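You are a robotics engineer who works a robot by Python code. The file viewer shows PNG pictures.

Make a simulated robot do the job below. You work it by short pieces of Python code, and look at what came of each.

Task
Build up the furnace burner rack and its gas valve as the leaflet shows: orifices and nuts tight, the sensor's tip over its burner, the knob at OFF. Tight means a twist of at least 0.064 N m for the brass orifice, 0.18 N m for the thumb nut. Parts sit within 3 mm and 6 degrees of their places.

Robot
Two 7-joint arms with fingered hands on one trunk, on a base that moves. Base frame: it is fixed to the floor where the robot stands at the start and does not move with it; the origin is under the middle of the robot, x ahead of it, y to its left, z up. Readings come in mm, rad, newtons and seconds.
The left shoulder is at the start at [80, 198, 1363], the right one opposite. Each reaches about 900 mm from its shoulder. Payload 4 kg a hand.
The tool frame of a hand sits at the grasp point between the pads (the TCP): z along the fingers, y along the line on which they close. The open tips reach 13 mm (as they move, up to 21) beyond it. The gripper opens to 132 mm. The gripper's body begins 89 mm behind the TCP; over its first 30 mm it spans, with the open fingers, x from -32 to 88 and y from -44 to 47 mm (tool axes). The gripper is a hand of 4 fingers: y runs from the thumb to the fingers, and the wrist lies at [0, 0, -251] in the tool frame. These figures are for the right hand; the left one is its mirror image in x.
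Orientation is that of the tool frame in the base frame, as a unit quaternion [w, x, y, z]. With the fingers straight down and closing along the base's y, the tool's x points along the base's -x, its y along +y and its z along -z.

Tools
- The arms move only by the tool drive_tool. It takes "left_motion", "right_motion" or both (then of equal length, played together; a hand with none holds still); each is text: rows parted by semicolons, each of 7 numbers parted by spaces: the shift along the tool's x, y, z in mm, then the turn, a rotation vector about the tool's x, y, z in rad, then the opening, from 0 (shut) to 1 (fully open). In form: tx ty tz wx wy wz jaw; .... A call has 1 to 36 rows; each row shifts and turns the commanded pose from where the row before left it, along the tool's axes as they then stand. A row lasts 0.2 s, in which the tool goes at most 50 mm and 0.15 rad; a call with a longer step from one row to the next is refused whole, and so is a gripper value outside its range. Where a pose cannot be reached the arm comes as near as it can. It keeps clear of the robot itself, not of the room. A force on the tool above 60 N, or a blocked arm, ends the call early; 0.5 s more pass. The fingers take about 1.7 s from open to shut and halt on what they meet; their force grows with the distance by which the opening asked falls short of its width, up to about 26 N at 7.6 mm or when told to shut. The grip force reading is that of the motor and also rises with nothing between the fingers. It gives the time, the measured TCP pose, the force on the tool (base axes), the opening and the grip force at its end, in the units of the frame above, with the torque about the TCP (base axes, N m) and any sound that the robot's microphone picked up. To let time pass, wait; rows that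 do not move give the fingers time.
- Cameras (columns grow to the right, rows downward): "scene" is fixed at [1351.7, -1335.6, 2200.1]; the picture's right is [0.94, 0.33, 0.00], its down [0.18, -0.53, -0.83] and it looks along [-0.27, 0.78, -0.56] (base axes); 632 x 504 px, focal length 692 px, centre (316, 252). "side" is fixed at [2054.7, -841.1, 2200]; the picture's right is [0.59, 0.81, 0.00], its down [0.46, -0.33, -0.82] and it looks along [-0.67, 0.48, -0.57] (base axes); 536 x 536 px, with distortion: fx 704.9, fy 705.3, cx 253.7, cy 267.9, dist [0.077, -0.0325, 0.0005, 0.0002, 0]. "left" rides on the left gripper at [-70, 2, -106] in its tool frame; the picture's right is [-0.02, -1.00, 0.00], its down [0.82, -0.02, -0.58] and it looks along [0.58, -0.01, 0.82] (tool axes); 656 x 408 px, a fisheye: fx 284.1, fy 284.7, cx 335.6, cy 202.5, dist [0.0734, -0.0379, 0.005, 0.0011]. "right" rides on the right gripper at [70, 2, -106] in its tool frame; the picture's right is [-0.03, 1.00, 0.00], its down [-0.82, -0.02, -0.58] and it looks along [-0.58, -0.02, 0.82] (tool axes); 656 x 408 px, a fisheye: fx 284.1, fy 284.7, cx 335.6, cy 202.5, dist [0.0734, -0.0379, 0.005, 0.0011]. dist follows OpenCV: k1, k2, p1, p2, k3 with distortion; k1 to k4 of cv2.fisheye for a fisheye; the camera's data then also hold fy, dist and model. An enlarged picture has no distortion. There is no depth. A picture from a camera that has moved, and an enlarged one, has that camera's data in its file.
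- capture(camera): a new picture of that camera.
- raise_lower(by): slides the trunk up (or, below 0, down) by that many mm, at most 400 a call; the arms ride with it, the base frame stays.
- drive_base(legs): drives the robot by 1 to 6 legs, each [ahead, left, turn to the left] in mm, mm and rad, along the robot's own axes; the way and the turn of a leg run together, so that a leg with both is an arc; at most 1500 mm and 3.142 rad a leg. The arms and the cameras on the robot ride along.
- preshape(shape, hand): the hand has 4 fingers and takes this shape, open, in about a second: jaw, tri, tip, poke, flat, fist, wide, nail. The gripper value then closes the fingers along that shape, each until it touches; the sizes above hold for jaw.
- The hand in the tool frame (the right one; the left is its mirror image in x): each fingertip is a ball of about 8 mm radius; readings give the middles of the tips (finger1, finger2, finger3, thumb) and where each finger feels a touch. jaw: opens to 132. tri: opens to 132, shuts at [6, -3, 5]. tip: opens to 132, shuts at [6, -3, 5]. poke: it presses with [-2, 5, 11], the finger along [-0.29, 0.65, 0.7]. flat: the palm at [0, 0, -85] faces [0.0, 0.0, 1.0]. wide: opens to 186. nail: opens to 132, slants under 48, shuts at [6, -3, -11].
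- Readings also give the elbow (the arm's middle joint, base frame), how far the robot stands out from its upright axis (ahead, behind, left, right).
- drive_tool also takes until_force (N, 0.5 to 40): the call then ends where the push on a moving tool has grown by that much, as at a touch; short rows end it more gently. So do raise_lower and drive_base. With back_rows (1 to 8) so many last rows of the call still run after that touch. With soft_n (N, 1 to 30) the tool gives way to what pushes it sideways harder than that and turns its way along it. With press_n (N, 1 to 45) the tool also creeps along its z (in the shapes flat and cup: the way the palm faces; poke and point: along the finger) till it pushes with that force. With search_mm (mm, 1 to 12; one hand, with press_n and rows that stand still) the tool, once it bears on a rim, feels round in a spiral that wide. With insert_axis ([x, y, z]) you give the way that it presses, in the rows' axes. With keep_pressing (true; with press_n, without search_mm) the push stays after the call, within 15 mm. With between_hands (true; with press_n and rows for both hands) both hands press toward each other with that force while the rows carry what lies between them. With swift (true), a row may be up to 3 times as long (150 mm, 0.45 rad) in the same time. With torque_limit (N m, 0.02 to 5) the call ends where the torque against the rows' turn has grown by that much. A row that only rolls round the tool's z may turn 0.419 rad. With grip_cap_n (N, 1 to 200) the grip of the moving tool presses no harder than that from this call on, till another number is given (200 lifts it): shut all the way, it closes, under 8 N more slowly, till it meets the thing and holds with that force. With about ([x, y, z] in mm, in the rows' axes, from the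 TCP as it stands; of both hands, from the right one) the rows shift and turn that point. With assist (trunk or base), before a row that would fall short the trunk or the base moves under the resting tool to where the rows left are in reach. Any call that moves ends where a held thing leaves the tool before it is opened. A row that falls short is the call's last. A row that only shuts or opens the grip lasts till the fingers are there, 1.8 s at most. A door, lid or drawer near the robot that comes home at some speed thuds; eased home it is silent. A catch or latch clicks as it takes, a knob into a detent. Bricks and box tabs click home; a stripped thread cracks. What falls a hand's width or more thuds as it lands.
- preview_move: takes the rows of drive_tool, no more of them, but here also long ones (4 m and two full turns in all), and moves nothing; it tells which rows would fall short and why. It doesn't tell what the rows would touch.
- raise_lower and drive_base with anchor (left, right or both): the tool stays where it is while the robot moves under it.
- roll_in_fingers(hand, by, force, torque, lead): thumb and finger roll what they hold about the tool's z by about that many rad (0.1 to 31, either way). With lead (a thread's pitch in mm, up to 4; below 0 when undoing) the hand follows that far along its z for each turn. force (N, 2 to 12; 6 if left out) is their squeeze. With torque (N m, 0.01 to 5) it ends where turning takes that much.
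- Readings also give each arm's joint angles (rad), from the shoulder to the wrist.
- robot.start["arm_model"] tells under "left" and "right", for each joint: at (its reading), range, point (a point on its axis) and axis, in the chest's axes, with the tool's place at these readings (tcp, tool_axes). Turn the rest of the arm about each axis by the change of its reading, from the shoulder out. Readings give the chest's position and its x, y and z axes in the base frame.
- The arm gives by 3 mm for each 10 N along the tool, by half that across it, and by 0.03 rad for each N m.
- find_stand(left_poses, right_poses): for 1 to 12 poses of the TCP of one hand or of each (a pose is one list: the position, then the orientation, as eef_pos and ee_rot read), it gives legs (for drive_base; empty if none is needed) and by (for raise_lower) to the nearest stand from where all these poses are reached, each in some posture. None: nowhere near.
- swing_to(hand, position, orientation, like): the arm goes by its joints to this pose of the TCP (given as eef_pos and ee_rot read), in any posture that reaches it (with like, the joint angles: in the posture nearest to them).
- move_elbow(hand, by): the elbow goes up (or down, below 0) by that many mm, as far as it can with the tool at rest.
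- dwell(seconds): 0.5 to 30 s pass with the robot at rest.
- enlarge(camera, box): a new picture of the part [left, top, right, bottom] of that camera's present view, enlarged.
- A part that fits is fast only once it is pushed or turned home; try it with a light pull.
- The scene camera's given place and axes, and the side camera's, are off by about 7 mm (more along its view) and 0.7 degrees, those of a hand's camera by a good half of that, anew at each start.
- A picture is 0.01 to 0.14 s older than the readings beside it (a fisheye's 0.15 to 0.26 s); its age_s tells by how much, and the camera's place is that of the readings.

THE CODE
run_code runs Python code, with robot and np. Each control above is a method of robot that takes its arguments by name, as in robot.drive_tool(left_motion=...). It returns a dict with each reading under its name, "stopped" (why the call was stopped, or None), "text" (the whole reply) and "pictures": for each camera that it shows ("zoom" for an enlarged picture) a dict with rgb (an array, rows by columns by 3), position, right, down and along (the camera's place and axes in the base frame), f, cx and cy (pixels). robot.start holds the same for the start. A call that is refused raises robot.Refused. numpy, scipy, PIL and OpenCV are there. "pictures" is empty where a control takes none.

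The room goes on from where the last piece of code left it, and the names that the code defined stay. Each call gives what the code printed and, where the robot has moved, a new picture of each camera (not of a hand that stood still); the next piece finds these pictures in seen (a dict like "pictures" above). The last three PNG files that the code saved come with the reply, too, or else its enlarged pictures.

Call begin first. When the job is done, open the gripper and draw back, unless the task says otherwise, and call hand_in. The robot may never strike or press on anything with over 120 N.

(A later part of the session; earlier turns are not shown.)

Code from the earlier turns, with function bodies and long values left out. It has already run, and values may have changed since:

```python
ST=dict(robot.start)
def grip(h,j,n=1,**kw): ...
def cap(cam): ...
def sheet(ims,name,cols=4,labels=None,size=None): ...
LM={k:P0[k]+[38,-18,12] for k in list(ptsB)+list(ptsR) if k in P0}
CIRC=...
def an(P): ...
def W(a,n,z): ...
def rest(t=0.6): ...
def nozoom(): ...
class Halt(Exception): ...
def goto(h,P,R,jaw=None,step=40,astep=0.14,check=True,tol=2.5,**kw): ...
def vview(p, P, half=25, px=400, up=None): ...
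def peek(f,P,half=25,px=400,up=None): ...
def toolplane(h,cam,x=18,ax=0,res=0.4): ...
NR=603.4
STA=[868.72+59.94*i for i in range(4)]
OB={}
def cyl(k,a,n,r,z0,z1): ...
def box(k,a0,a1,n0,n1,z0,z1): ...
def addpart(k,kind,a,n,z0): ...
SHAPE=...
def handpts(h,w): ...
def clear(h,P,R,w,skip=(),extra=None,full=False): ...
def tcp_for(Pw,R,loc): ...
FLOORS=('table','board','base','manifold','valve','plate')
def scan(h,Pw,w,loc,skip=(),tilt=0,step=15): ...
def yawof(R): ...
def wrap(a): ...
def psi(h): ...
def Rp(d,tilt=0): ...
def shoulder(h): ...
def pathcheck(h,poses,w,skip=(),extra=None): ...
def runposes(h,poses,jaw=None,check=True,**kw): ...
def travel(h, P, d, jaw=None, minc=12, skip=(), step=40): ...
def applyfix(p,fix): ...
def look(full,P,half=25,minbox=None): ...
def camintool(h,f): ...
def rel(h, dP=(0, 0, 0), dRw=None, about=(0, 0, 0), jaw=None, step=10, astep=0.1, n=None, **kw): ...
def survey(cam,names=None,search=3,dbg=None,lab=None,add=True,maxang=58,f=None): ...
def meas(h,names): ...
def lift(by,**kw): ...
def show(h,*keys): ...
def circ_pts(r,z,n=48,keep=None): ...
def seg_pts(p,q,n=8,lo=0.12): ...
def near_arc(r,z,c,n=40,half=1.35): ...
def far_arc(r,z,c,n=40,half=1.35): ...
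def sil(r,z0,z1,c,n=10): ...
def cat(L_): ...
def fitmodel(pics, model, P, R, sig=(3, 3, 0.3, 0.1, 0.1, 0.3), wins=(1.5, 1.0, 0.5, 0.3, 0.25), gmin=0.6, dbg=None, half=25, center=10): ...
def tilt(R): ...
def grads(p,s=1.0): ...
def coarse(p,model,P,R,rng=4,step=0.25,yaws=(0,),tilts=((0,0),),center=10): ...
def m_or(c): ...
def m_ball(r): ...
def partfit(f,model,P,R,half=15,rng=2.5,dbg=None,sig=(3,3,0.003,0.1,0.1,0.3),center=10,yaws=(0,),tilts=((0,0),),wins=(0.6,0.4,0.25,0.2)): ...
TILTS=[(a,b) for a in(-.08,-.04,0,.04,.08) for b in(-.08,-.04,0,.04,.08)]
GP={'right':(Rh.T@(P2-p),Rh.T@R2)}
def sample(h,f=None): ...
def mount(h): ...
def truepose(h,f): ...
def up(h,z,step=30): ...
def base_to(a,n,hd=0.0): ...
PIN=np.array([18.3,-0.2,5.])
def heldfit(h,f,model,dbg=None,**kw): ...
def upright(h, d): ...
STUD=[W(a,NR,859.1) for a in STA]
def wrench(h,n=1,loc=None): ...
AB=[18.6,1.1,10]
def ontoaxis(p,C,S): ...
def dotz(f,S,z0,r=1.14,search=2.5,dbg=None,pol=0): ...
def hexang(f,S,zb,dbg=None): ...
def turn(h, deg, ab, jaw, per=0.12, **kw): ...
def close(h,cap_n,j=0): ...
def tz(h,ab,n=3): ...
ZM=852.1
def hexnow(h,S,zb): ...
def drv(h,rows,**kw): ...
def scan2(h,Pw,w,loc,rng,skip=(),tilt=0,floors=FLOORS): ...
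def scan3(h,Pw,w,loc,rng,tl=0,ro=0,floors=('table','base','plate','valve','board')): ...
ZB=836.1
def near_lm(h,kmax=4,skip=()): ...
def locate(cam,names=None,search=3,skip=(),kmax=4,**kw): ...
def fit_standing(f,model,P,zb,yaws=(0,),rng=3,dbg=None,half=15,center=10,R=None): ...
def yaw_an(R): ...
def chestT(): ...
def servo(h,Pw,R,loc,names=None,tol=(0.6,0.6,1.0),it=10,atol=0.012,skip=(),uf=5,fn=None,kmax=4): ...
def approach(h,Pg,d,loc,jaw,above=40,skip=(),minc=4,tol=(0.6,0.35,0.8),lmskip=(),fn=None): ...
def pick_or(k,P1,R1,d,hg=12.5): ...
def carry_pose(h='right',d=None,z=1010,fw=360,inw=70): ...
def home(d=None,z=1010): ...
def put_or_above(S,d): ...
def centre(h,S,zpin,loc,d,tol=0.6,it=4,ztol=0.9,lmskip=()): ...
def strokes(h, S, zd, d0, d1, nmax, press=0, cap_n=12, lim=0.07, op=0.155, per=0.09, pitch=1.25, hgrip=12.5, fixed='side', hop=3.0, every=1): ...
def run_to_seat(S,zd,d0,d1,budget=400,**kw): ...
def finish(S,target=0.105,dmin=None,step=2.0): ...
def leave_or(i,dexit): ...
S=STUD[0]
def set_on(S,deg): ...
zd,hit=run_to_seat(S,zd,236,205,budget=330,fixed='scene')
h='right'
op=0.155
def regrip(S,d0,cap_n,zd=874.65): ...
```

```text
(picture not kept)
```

```python
CIRC['st1']=(3,0); leave_or(0,222)
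home(180); base_to(720,65); base_to(560,65)
k='oA'; travel('right',tcp_for(np.r_[LM[k][:2],ZB+90],Rp(180),PIN),180,jaw=0.17); rest()
f=locate('right'); ims=[]
P1,R1,inl=fit_standing(f,m_or,LM[k],ZB,np.radians(np.arange(-30,30,3)),dbg=ims); print(an(P1),an(LM[k]),yaw_an(R1)%60,inl)
print(ST['right_joint angles'],ST['chest position']); sheet(ims,'b.png')
```

```text
hex (np.float64(4.8), np.float64(0.99))
(np.float64(874.5), 0.09, np.float64(0.99), np.float64(0.1), 2.0) (np.float64(874.6), 0.07, np.float64(0.89), np.float64(0.04), 2.4)
  base [722.19  60.13   0.  ] -0.004 None
  base [559.71  70.15   0.  ] -0.000 None
  locate right [ 1.44  1.64  0.13  0.61 -0.64 -0.21] {'green': 0.04, 'oA': 0.03, 'slA': 0.07}
[433.47 425.8  836.1 ] [433.55 425.67 858.13] 21.43057584556053 0.94
[-0.895, -0.134, 0.775, 1.183, 2.3, 2.3, -1.52] [522.7, -208.4, 1418.6]
at 1368 s; pictures: scene, right, left, side, a.png, b.png
```

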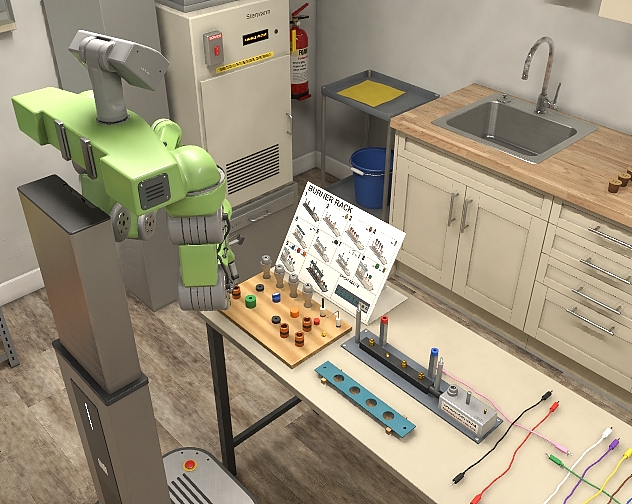

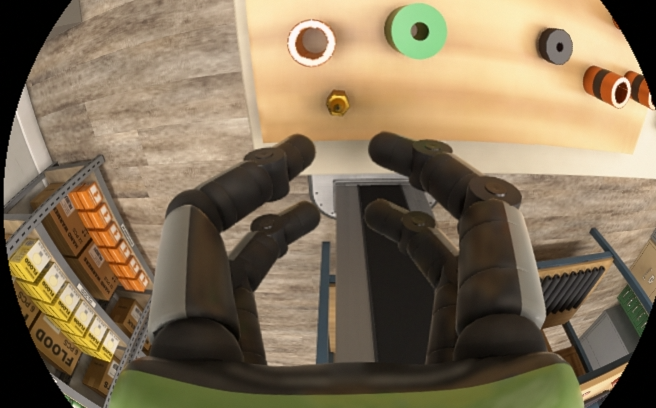

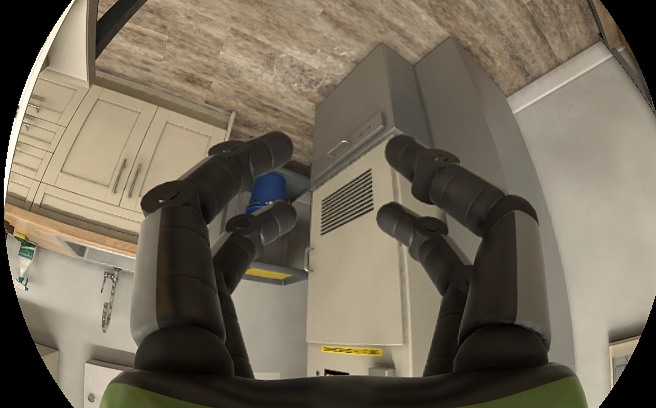

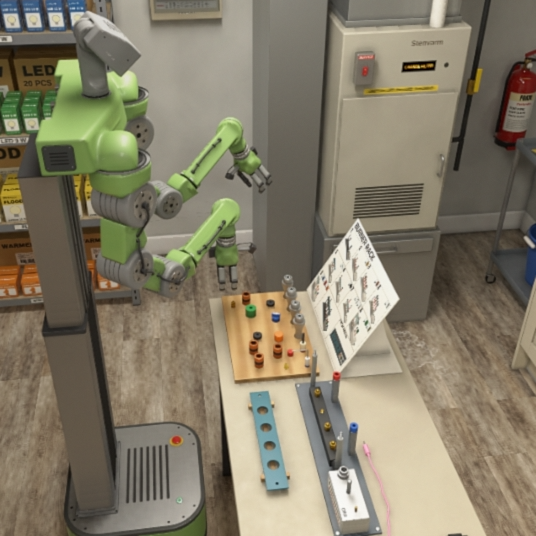

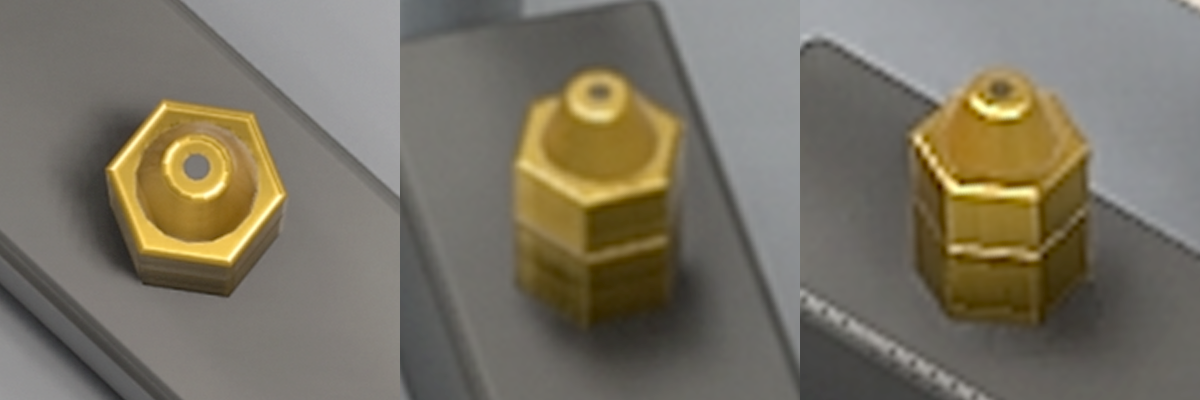

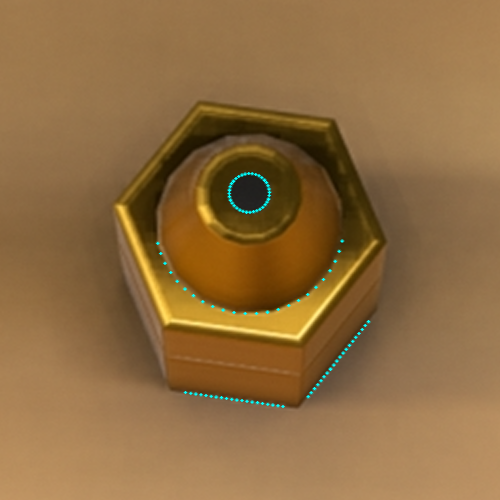

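```python
ims=pick_or('oA',P1,R1,201.4)
home(180); base_to(720,65); base_to(860,140); S=STUD[1]
scan3('right',W(STA[1],NR,ZM+12.5),20.5,PIN,range(130,250,5))
sheet(ims,'a.png')
```

```text
descent clearance ('green', np.float64(12.941651004744969))
  servo it 1 e(tool) [-0.75  0.41  0.61] ang [ 0.3  -1.48  1.55] n 3 OK
  servo it 3 e(tool) [-0.3  -0.31  0.32] ang [2.28 0.76 1.06] n 3 OK
  before grip [18.05  0.18 17.82]
   force [-0.4, 0.1, -0.4] | ft_torque [-0.02, -0.02, -0.02] | grip_width 6.2 | gripper_force 11.9 | tcp [440.62 407.74 852.9 ] psi -158.6
   > right_mean force: [0.06, 0.21, -0.06]
   > right_touch: [[18.6, 7.3, 5.9], -, -, [18.0, -6.5, 4.9]]
   > stops so far: 2, the hardest at 62 N
  held: at [433.87 425.39 875.87] tilt [-0.31 -0.17] inl 0.93 tool [17.47  0.49 17.83]
  base [718.37  61.67   0.  ] -0.001 None
  base [860.43 141.81   0.  ] 0.009 None
w 20.5 tilt 0 roll 0 130:3o 135:5o 140:7o 145:10 150:11 155:13 160:15 165:13 170:12 175:11 180:11 185:11 190:12 195:13 200:12 205:9 210:5o 215:1o 220:-1o 225:-2o 230:-2o 235:-1o 240:0o 245:2o
at 1388 s; pictures: scene, right, left, side, a.png
```

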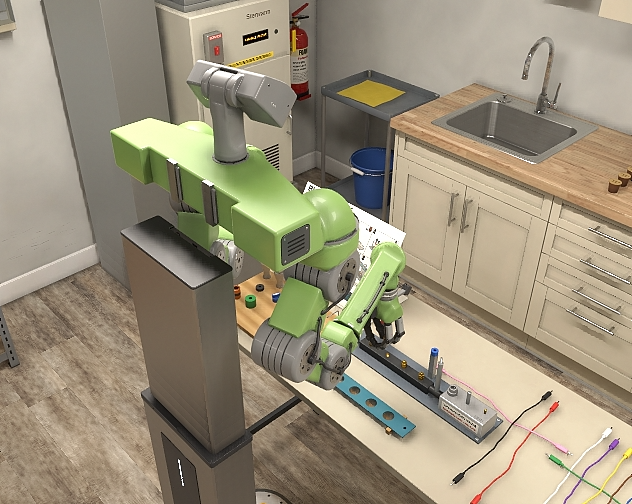

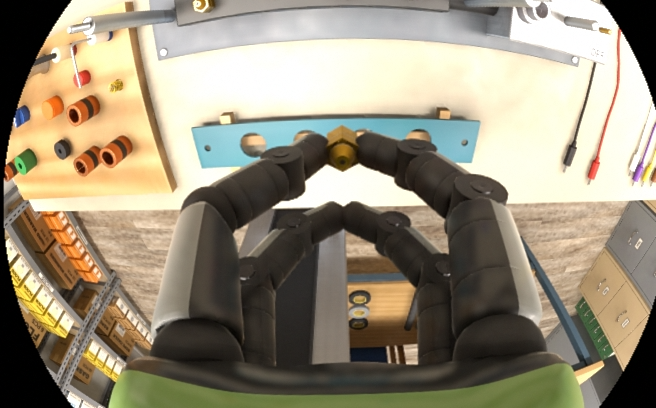

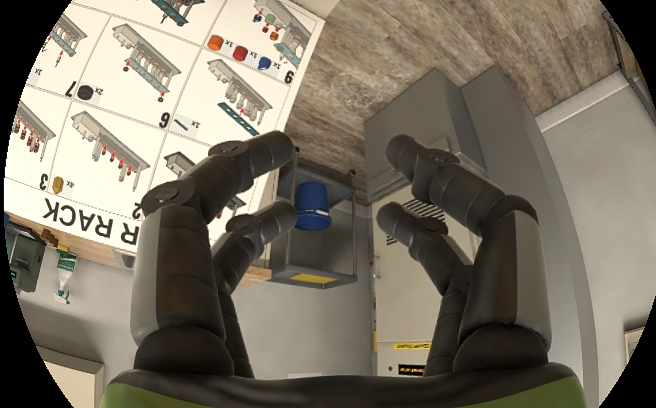

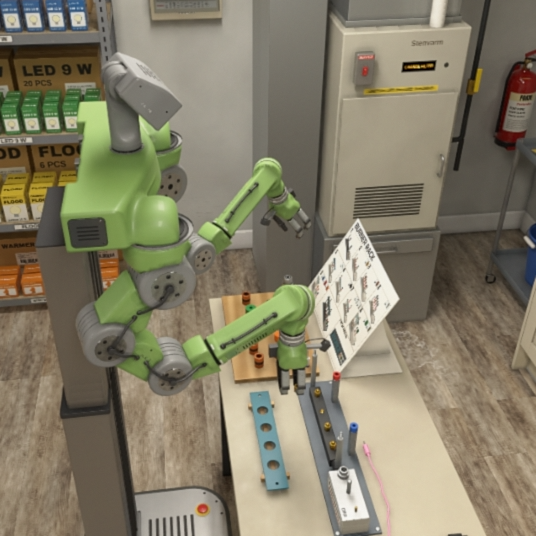

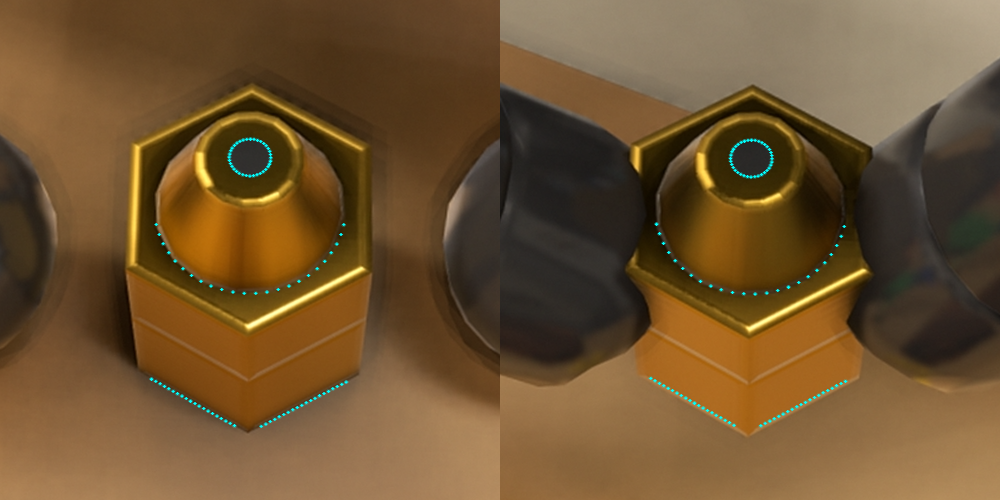

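```python
f,ims=put_or_above(S,204); P2,R2,inl=heldfit('right',f,m_or)
if np.linalg.norm((P2-S)[:2])>0.7: f=servo('right',S+[0,0,3.5],upright('right',204),GP['right'][0],tol=(0.35,0.35,1.0)); P2,R2,inl=heldfit('right',f,m_or)
set_on(S,60); CIRC.pop('st2')
zd,hit=strokes('right',S,878.2,204,144,2,press=2,fixed='scene'); sheet(ims,'a.png')
```

```text
travel err [-3.37 -1.24  0.67]
  held: at [ 925.03  601.87 1001.45] tilt [-0.  -1.8] inl 1.00 tool [18.57  0.4  17.82]
  lean [0.08 1.81] clear ('o3', np.float64(13.141314604464483))
  servo it 2 e(tool) [-0.04 -0.62  0.33] ang [-2.88  3.51 -6.82] n 4 OK
  servo it 1 e(tool) [0.68 0.46 0.52] ang [ 5.17 -1.5   3.3 ] n 3 OK
  held: at [928.93 602.   889.66] tilt [-1.16  0.8 ] inl 0.99 tool [17.84  0.54 17.84]
  servo it 1 e(tool) [ 0.2  -0.13  0.22] ang [ 3.39 -1.67  3.3 ] n 2 OK
  held: at [928.69 603.3  862.82] tilt [-0.57  0.62] inl 1.00 tool [17.93  0.39 17.84]
  held: at [928.66 603.29 862.82] tilt [-0.59  0.65] inl 1.00 tool [17.93  0.36 17.84]
  held: at [928.74 603.26 855.43] tilt [ 0.06 -0.74] inl 0.97 tool [18.03  0.58 17.84]
  dot (np.float64(878.27), 0.06, np.float64(1.0), np.float64(0.01), 2.7)
(0.017900363146140942, array([-0.24, -0.95,  1.31])) 143.84780356773635
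hand (np.float64(878.13), -0.03, np.float64(1.0), np.float64(0.01), 2.6) side (np.float64(878.02), 0.08, np.float64(0.93), np.float64(0.05), 1.0) scene (np.float64(878.06), 0.03, np.float64(0.9), np.float64(0.04), 1.1)
stroke 0 it 1 turned 60 torque 0.005 F [-0.22 -0.73  1.54] pred 877.99 ('hand', 877.87, -0.0) j [-0.204, 0.768, 1.061] chest 1428
stroke 1 it 4 turned 61 torque 0.038 F [ 0.11 -0.11  2.02] pred 877.75 ('hand', 877.65, -0.01) j [-0.199, 0.756, 1.073] chest 1428
at 1441 s; pictures: scene, right, left, side, a.png
```

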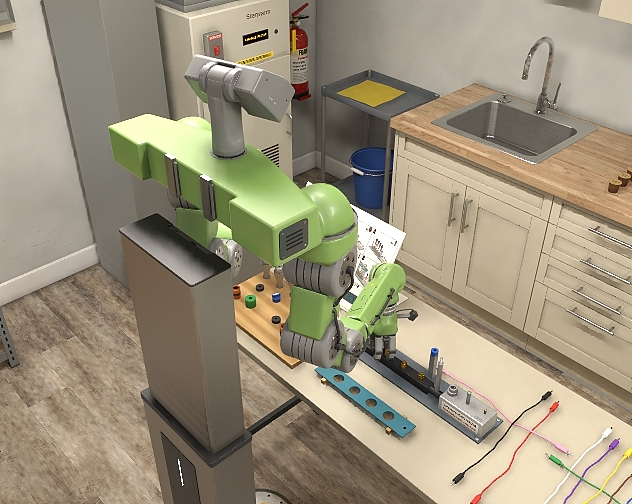

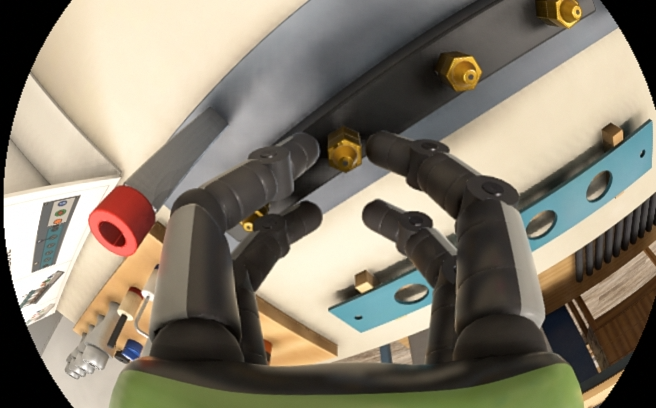

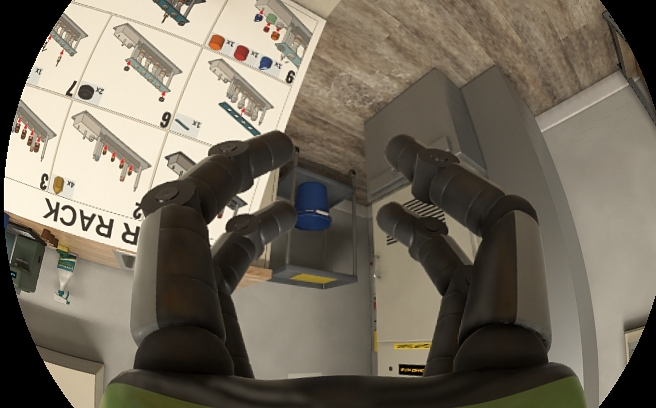

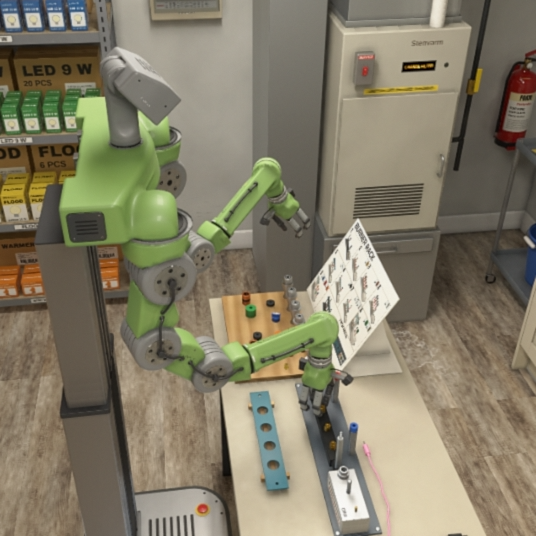

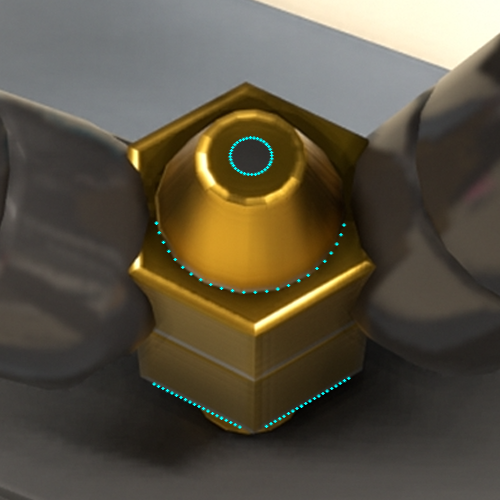

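```python
zd,hit=run_to_seat(S,877.65,204,144,budget=370,fixed=None); nozoom()
```

```text
stroke 0 it 1 turned 60 torque 0.003 F [-0.63 -1.84  0.3 ] pred 877.44  j [-0.202, 0.752, 1.087] chest 1428
stroke 1 it 1 turned 60 torque 0.035 F [ 1.01 -2.57  0.13] pred 877.23  j [-0.194, 0.742, 1.089] chest 1428
stroke 2 it 1 turned 60 torque 0.019 F [-0.09 -3.37 -0.27] pred 877.02 ('hand', 877.07, 0.01) j [-0.188, 0.735, 1.094] chest 1428
  turned 60 torque 0.065 F [-0.27 -1.15  0.1 ] -> holding, zd 876.83
  recheck torque 0.020
stroke 0 it 1 turned 60 torque 0.021 F [-1.23 -0.76  0.13] pred 876.62  j [-0.182, 0.716, 1.096] chest 1432
stroke 1 it 0 turned 60 torque -0.005 F [-0.52 -1.47 -0.07] pred 876.41  j [-0.176, 0.707, 1.101] chest 1432
stroke 2 it 2 turned 60 torque 0.039 F [-0.31  0.15 -0.05] pred 876.20 ('hand', 876.27, -0.06) j [-0.175, 0.7, 1.107] chest 1432
stroke 0 it 2 turned 60 torque 0.024 F [ 0.09 -1.1   0.18] pred 876.01  j [-0.176, 0.691, 1.117] chest 1432
stroke 1 it 4 turned 60 torque 0.028 F [-0.13 -2.09 -0.06] pred 875.81  j [-0.178, 0.689, 1.127] chest 1432
stroke 2 it 2 turned 60 torque 0.015 F [ 0.82 -1.99  0.05] pred 875.60 ('hand', 875.54, -0.03) j [-0.173, 0.679, 1.129] chest 1432
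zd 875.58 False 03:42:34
at 1570 s; pictures: scene, side, n.png
```

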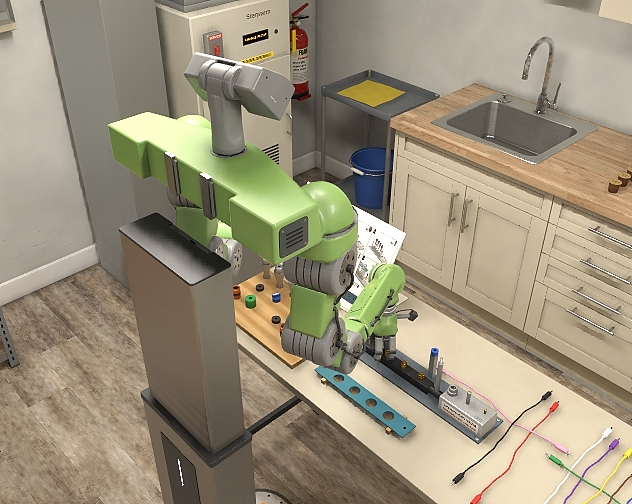

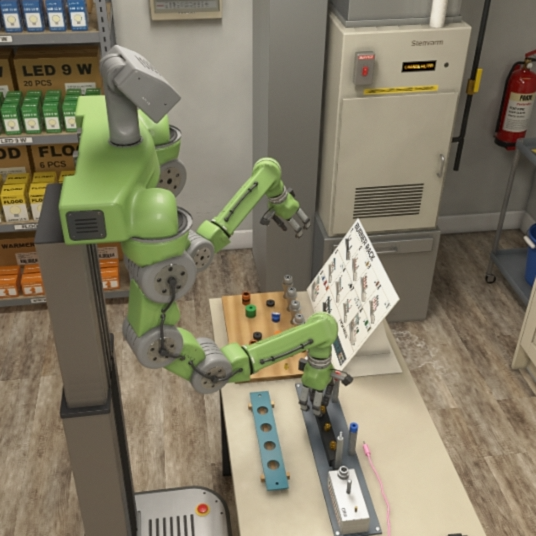

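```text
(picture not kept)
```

```python
zd,hit=strokes('right',S,zd,204,144,3,every=3,fixed=None)
if not hit: zd,hit=strokes('right',S,zd,204,144,3,every=1,fixed=None,per=0.04,cap_n=17)
print(zd,hit); show('right')
if hit: t=finish(S,dmin=142)
nozoom()
```

```text
stroke 0 it 2 turned 61 torque 0.023 F [ 1.55 -3.   -0.12] pred 875.37  j [-0.185, 0.712, 1.1] chest 1434
stroke 1 it 1 turned 60 torque 0.008 F [-0.44 -1.25  0.08] pred 875.16  j [-0.185, 0.705, 1.108] chest 1434
  turned 60 torque 0.060 F [-0.21 -0.7   1.27] -> holding, zd 874.96
874.9552496394077 True
   force [-0.6, -0.5, 1.4] | ft_torque [0.0, -0.05, 0.04] | grip_width 4.9 | gripper_force 11.9 | tcp [918.04 589.06 869.4 ] psi 144.1
   > right_mean force: [-0.72, -0.59, 1.3]
   > right_touch: [[18.4, 7.7, 5.1], -, -, [19.5, -6.0, 5.4]]
   > stops so far: 2, the hardest at 62 N
psi 144.1 torque 0.016 [-0.41 -0.62  1.39] hex 26.9
psi 142.2 torque 0.010 [-0.35 -0.    0.91] hex 24.8
at 1614 s; pictures: scene, right, side, n.png
```

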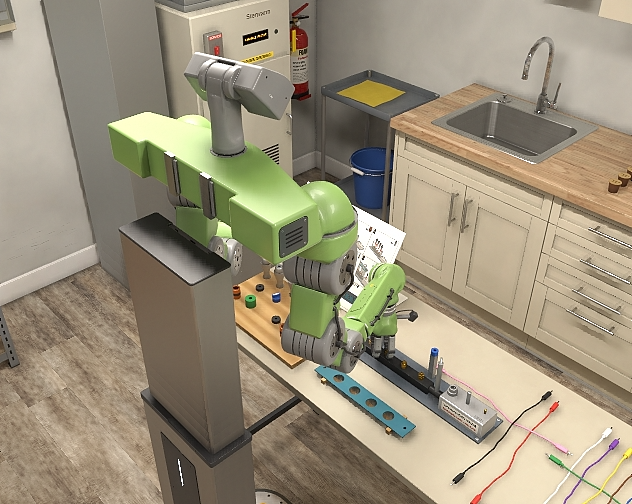

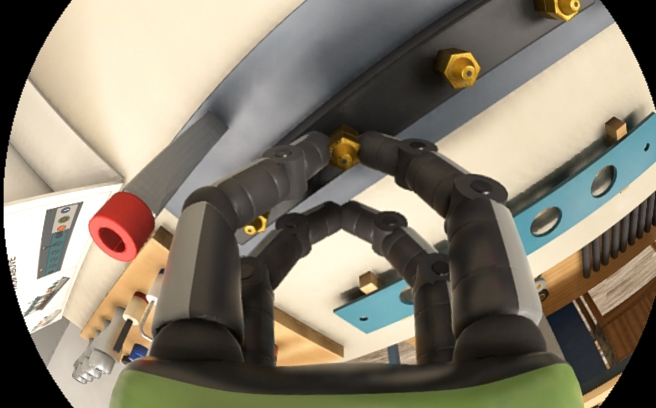

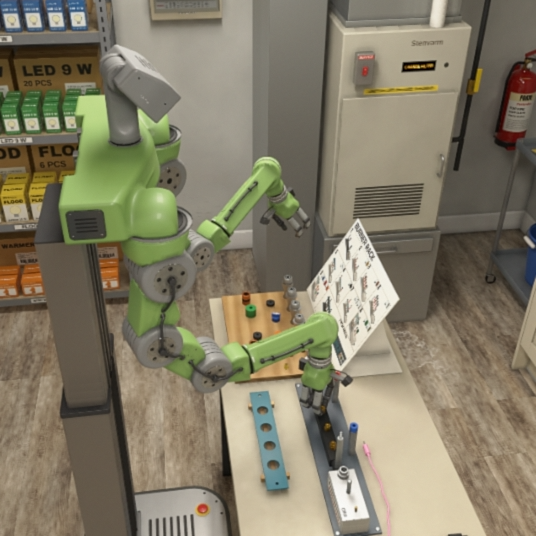

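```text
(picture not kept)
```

```python
grip('right',0.155); zd,hit=strokes('right',S,874.95,204,144,3,every=1,fixed=None,per=0.04,cap_n=17)
print(zd,hit); show('right')
if hit: t=finish(S,dmin=142)
nozoom()
```

```text
stroke 0 it 2 turned 59 torque 0.027 F [ 0.22 -2.01  0.03] pred 874.74 ('hand', 874.74, -0.0) j [-0.175, 0.691, 1.114] chest 1434
  STOP: stopped in row 24 (right hand): the torque grew by the amount asked; the commanded pose is now the measured on
  turned 51 torque 0.055 F [-0.54 -1.39 -0.12] -> holding, zd 874.57
874.5654244444182 True
   force [-1.2, -1.4, -0.4] | ft_torque [0.0, 0.02, 0.06] | grip_width 7.4 | gripper_force 16.1 | tcp [920.51 588.94 867.3 ] psi 152.7
   > right_mean force: [-1.31, -0.98, -0.01]
   > right_touch: [[17.7, 7.6, 5.3], -, -, [19.1, -7.0, 5.2]]
   > stops so far: 2, the hardest at 62 N
psi 152.7 torque 0.068 [-0.25 -1.07 -0.1 ] hex -21.2
psi 150.8 torque 0.083 [-0.76 -1.18 -3.67] hex -21.7
psi 149.1 torque 0.082 [-1.25 -0.76 -3.26] hex -23.1
psi 146.8 torque 0.078 [-0.72 -1.1  -3.21] hex -24.6
psi 145.3 torque 0.109 [-0.89 -0.47 -3.06] hex -26.0
at 1664 s; pictures: scene, right, side, n.png
```

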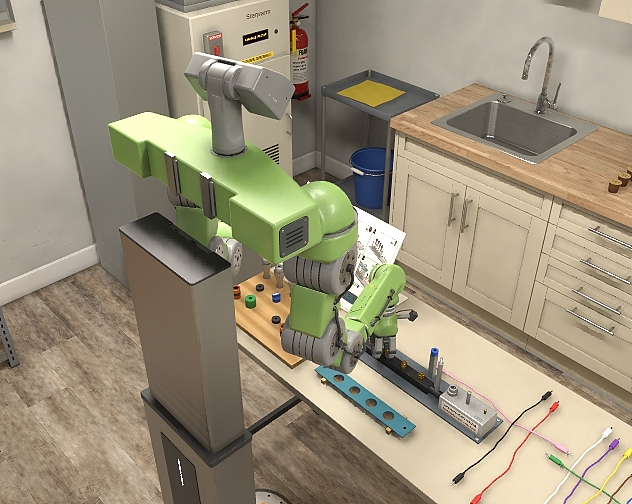

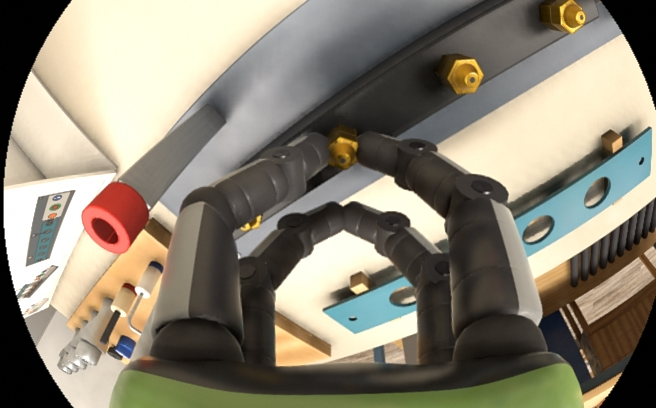

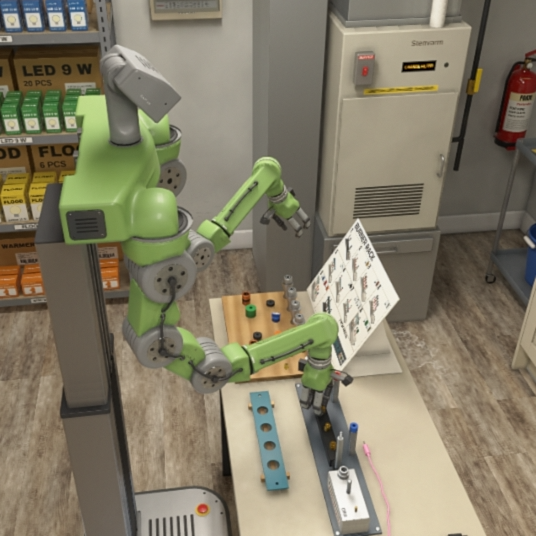

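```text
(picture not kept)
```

```python
turn('right',3.5,AB,0,per=0.02,torque_limit=0.08); t,F=tz('right',AB,12); print(t,F,hexnow('right',S,852.3))
CIRC['st2']=(3,0)
if t>0.09: leave_or(1,170)
fd=cap('side');fs=cap('scene')
for i in range(4): print(i+1,dotz(fd,STUD[i],874.6,pol=1,search=1),dotz(fs,STUD[i],874.6,pol=1,search=1))
```

```text
0.11006058227832502 [-0.7  -0.72 -3.41] -27.9
hex (np.float64(-28.3), np.float64(0.95))
(np.float64(874.67), -0.02, np.float64(1.0), np.float64(0.03), 2.2) (np.float64(874.67), 0.11, np.float64(0.88), np.float64(0.05), 2.0)
1 (np.float64(874.48), 0.07, np.float64(1.0), np.float64(0.08), 2.1) (np.float64(874.62), 0.07, np.float64(0.94), np.float64(0.04), 2.3)
2 (np.float64(874.67), -0.02, np.float64(1.0), np.float64(0.03), 2.2) (np.float64(874.67), 0.12, np.float64(0.88), np.float64(0.05), 2.0)
3 (np.float64(874.71), 0.02, np.float64(1.0), np.float64(0.02), 2.3) (np.float64(874.61), 0.1, np.float64(0.93), np.float64(0.03), 2.3)
4 (np.float64(874.65), 0.08, np.float64(0.99), np.float64(0.04), 2.0) (np.float64(874.67), 0.09, np.float64(1.0), np.float64(0.05), 2.6)
at 1682 s; pictures: scene, right, side, a.png
```

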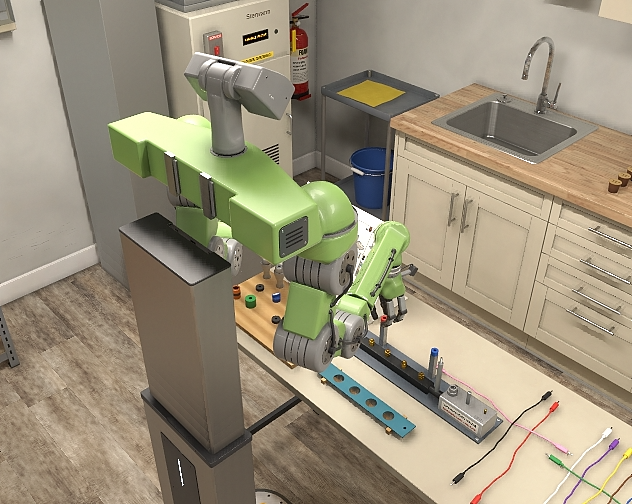

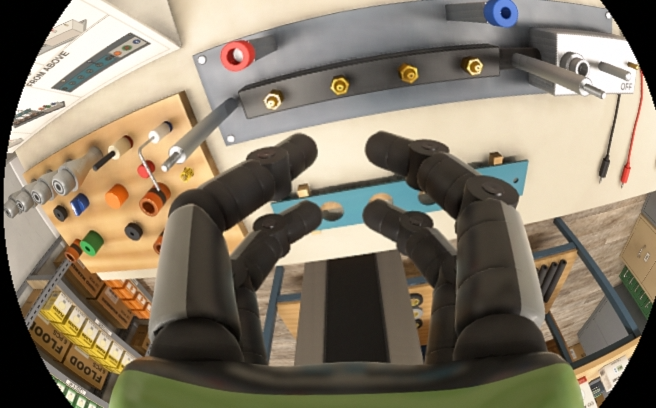

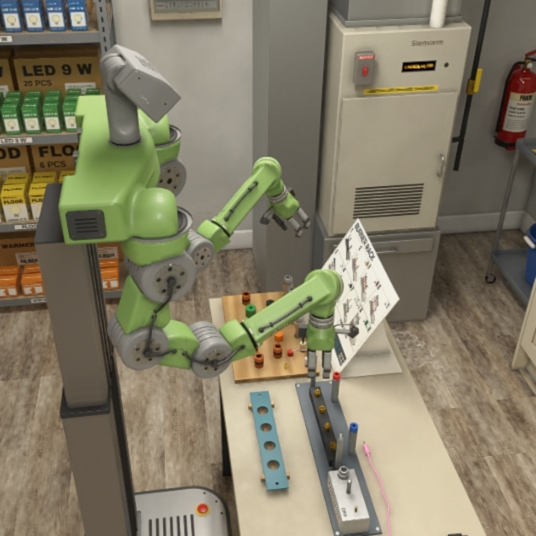

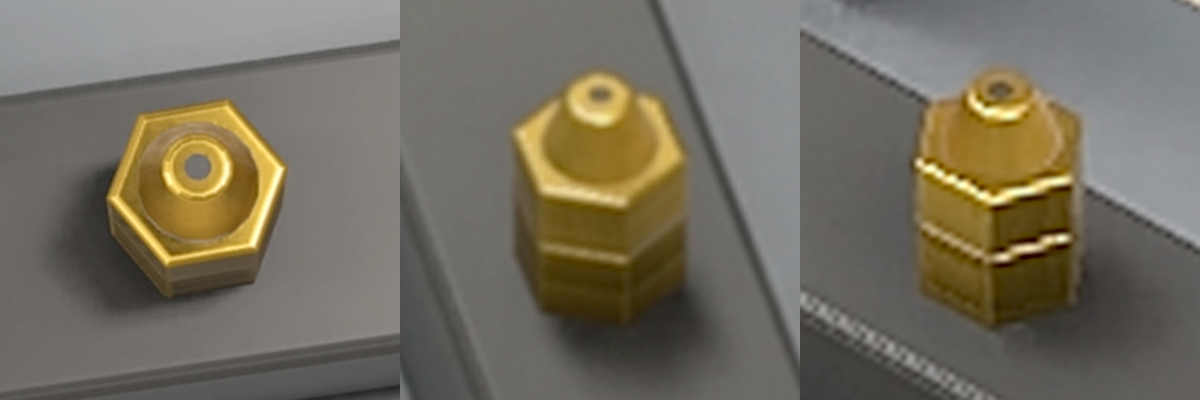

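```python
f=locate('right'); print([hexang(f,STUD[i],852.35) for i in range(4)])
ZM=852.3
for k in('slC','slD','slB','slA'): print(k); scan3('right',np.r_[LM[k][:2],ZB+29],34,PIN,range(0,360,10),floors=FLOORS+(k,))
def withparts(parts,fn):
    sv_={k:OB.get(k) for k,*_ in parts}
    for k,kind,a,n,z in parts: addpart(k,kind,a,n,z)
    fn()
    for k in sv_:
        if sv_[k] is None: OB.pop(k)
        else: OB[k]=sv_[k]
print('place 1'); scan3('right',W(STA[0],NR,ZM+29),33,PIN,range(190,255,5),floors=FLOORS+('o1',))
print('place 4'); scan3('right',W(STA[3],NR,ZM+29),33,PIN,range(110,170,5),floors=FLOORS+('o4',))
print('place 2,3'); withparts([('s%d'%(i+1),'sl',STA[i],NR,ZM) for i in(0,3)],lambda:scan3('right',W(STA[1],NR,ZM+29),33,PIN,range(110,250,10),floors=FLOORS+('o2',)))
withparts([('s%d'%(i+1),'sl',STA[i],NR,ZM) for i in(0,1,3)],lambda:scan3('right',W(STA[2],NR,ZM+29),33,PIN,range(110,250,10),floors=FLOORS+('o3',)))
home(180); base_to(760,135)
k='slC'; travel('right',tcp_for(np.r_[LM[k][:2],ZB+80],Rp(180),PIN),180,jaw=0.26); rest(); f=locate('right')
def m_sl(c): return cat([far_arc(12.95,35.6,c,36,1.5),circ_pts(9.05,36,48),near_arc(13,0.2,c,40,1.1),near_arc(13,13,c,24,1.0),near_arc(13,23,c,24,0.8)])
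ims=[]
P1,R1,inl=partfit(f,m_sl,np.r_[LM[k][:2],ZB],np.eye(3),half=24,dbg=ims,sig=(3,3,0.003,0.1,0.1,0.0001),center=18); print(an(P1),tilt(R1),inl,an(LM[k]))
P1,R1,inl=partfit(f,m_sl,np.r_[LM['slB'][:2],ZB],np.eye(3),half=24,dbg=ims,sig=(3,3,0.003,0.1,0.1,0.0001),center=18); print(an(P1),tilt(R1),inl,an(LM['slB']))
sheet(ims,'a.png')
```

```text
locate right [ 0.65  1.04 -0.08  0.26 -0.88  2.41] {'postL': 0.13, 'redS': 0.31, 'postR': 0.16, 'o2': 0.13}
[(np.float64(4.1), np.float64(0.9)), (np.float64(-25.8), np.float64(0.85)), (np.float64(4.9), np.float64(0.87)), (np.float64(-15.9), np.float64(0.66))]
slC
w 34 tilt 0 roll 0 0:0s 10:-0s 20:1s 30:1s 40:-6s 50:-9s 60:-9s 70:-6s 80:-1s 90:6s 100:10 110:3s 120:-4s 130:-8s 140:-8s 150:-3s 160:3s 170:9 180:7s 190:7s 200:8 210:11 220:15 230:20 240:25 250:30 260:24 270:17 280:12 290:8s 300:7s 310:8 320:6s 330:0s 340:-3s 350:-3s 
slD
w 34 tilt 0 roll 0 0:-1s 10:5s 20:6s 30:4s 40:6r 50:7r 60:5i 70:7r 80:6r 90:6r 100:2s 110:-1s 120:-0s 130:4s 140:6s 150:0s 160:-3s 170:-3s 180:2s 190:5s 200:2s 210:-1s 220:3s 230:4s 240:-5s 250:-11s 260:-6s 270:2s 280:7r 290:8 300:8 310:3i 320:3i 330:2s 340:-5s 350:-5s 
slB
w 34 tilt 0 roll 0 0:7s 10:5s 20:3s 30:5s 40:7n 50:9 60:12 70:18 80:14 90:10 100:7n 110:7n 120:9 130:13 140:18 150:15 160:9 170:3s 180:0s 190:-0s 200:1s 210:0s 220:-6s 230:-9s 240:-9s 250:-6s 260:-1s 270:6s 280:2s 290:-1s 300:-4s 310:-8s 320:-8s 330:-3s 340:3s 350:9 
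slA
w 34 tilt 0 roll 0 0:11 10:11 20:13 30:15 40:19 50:23 60:27 70:32 80:34 90:36 100:38 110:37 120:33 130:28 140:23 150:17 160:12 170:9 180:7g 190:6g 200:8g 210:4g 220:-0g 230:-4g 240:-6g 250:-5g 260:0g 270:7g 280:9 290:2g 300:-4g 310:-6g 320:-4g 330:0g 340:7g 350:13 
place 1
w 33 tilt 0 roll 0 190:-7p 195:-2p 200:2p 205:6p 210:11 215:10 220:8o 225:6o 230:5o 235:5o 240:5r 245:1r 250:-3r 
place 4
w 33 tilt 0 roll 0 110:-3b 115:1b 120:5b 125:5o 130:6o 135:8o 140:10 145:13 150:11 155:7p 160:3p 165:-2p 
place 2,3
w 33 tilt 0 roll 0 110:-1r 120:-6s 130:-7s 140:-3s 150:3s 160:10 170:10 180:9 190:10 200:13 210:12 220:8 230:6o 240:6o 
w 33 tilt 0 roll 0 110:-1s 120:-6s 130:-7s 140:-3s 150:3s 160:6s 170:2s 180:1s 190:2s 200:3s 210:-3s 220:-7s 230:-9s 240:-6s 
  travel err [ 0.95 -3.58 -1.  ]
  base [761.03 136.06   0.  ] -0.001 None
  travel err [ 3.41 -0.6  -0.6 ]
  locate right [ 1.07 -0.09 -0.2   0.07 -0.28  0.28] {'plL': 0.01, 'slD': 0.06, 'slC': 0.08, 'slB': 0.14}
[713.89 468.93 836.1 ] [-0.45 -0.  ] 0.5988372093023255 [713.97 468.28 872.04]
[656.71 461.24 836.1 ] [0.16 0.  ] 0.5465116279069767 [656.57 460.63 872.11]
at 1687 s; pictures: scene, right, left, side, a.png
```

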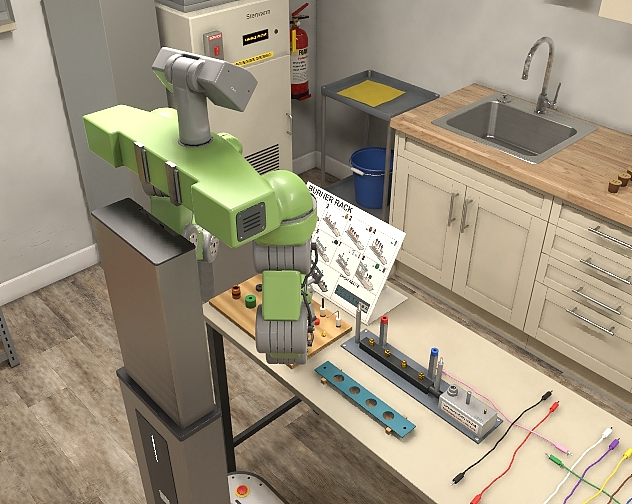

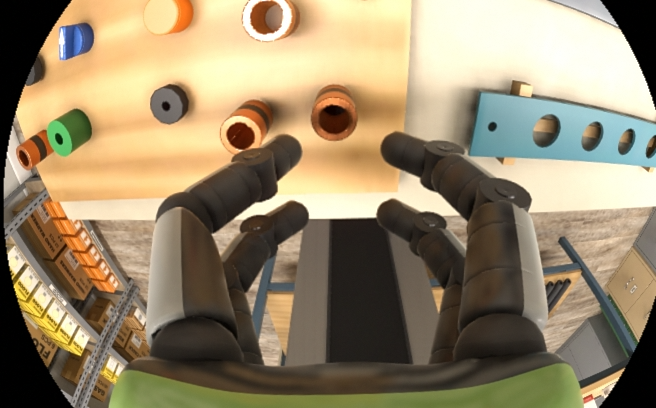

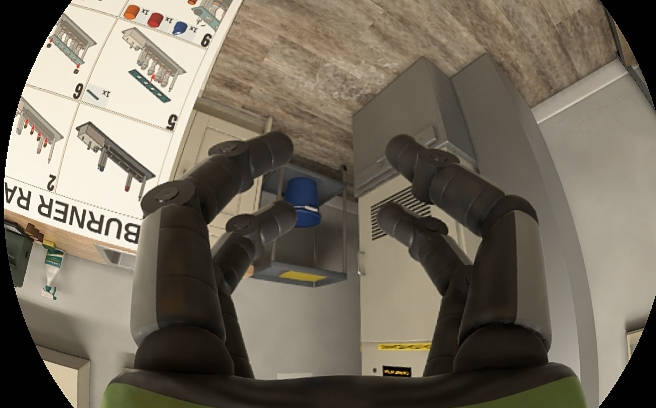

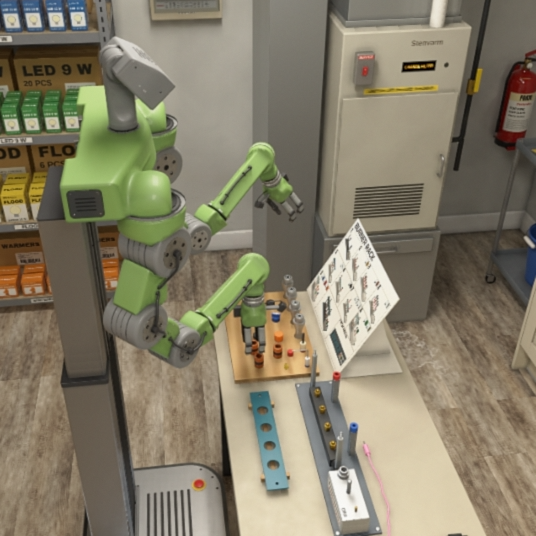

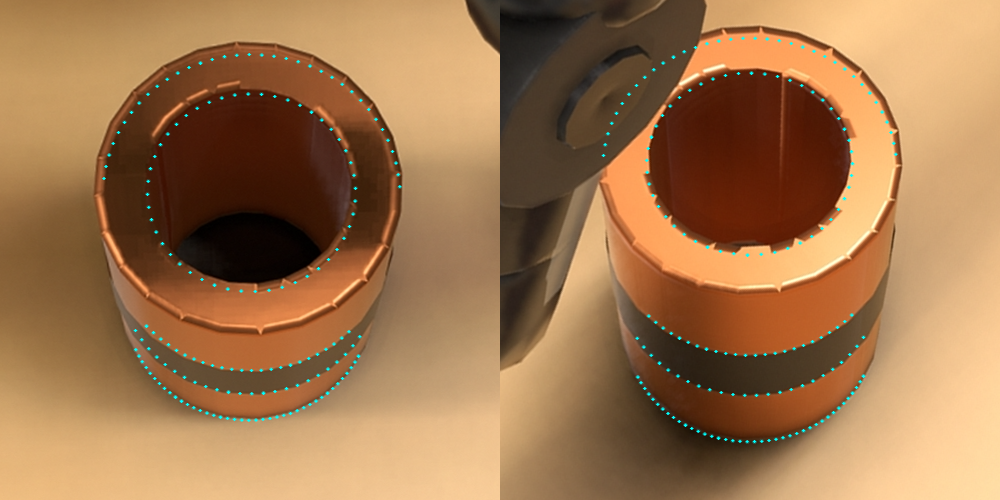

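```python
CIRC.pop('postL');CIRC.pop('postR')
def m_sl(c): return cat([far_arc(13.45,35.7,c,40,1.5),far_arc(9.0,36,c,16,0.9),near_arc(13.5,0.2,c,40,1.1),near_arc(13.55,13,c,24,1.0),near_arc(13.55,23,c,24,0.7)])
SHAPE['sl']=[(13.5,0,36)]
KW={'sl':dict(half=24,center=18,sig=(3,3,0.003,0.1,0.1,0.0001))}
ims=[]
P1,R1,inl=partfit(f,m_sl,np.r_[LM[k][:2],ZB],np.eye(3),dbg=ims,**KW['sl']); print(an(P1),tilt(R1),inl,an(LM[k]))
def pick(k,model,kw,Pb,d,hg,jaw,loc=(18.3,0.4,5),caps=(6,12),lift=45,R0=None,minc=4,tol=(0.6,0.4,0.8),above=40):
    h='right'; ims=[]; Pb=np.array(Pb,float)
    f=approach(h,Pb+[0,0,hg],d,loc,jaw,skip=[k],minc=minc,tol=tol,above=above)
    if not f['ok']: raise Halt('servo')
    kw2=dict(kw); kw2['sig']=(3,3,0.003,0.001,0.001,kw['sig'][5])
    P1,R1,inl=partfit(f,model,Pb,np.eye(3) if R0 is None else R0,dbg=ims,**kw2); p,Rh=truepose(h,f); GP[h]=(Rh.T@(P1-p),Rh.T@R1); print('  before grip',GP[h][0],'inl %.2f'%inl)
    if np.linalg.norm(GP[h][0][:2]-np.array(loc[:2]))>1.3: raise Halt('off centre')
    for c in caps: close(h,c)
    show(h); OB.pop(k,None); CIRC.pop(k,None)
    r=rel(h,[0,0,lift],step=4,until_force=8); rest()
    if r['stopped']: show(h); raise Halt('stuck')
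    f=locate(h,quiet=True); heldfit(h,f,model,ims,tilts=TILTS,**kw); return ims
ims+=pick('slC',m_sl,KW['sl'],np.r_[LM['slC'][:2],ZB],235,29,0.265)
sheet(ims,'a.png')
```

```text
[713.84 468.34 836.1 ] [0.08 0.08] 0.9722222222222222 [713.97 468.28 872.04]
  descent clearance ('slB', np.float64(22.455256506040108))
  travel err [0.28 2.46 2.7 ]
  servo it 1 e(tool) [-0.32 -0.45  0.33] ang [ 0.32 -4.11  1.94] n 3 OK
  servo it 4 e(tool) [-0.17  0.16  0.03] ang [-0.41 -4.58  3.07] n 3 OK
  before grip [18.01  0.69 34.03] inl 0.93
   force [-0.3, 0.2, 0.1] | ft_torque [-0.02, 0.02, -0.01] | grip_width 13.3 | gripper_force 12.1 | tcp [729.71 455.97 869.3 ] psi -125.1
   > right_mean force: [-0.01, -0.19, 0.0]
   > right_touch: [[17.6, 15.0, 4.7], -, -, [18.2, -11.8, 4.7]]
   > stops so far: 2, the hardest at 62 N
  held: at [714.96 468.76 881.11] tilt [0.3  0.45] inl 0.82 tool [17.73  1.59 34.03]
at 1704 s; pictures: scene, right, side, a.png
```

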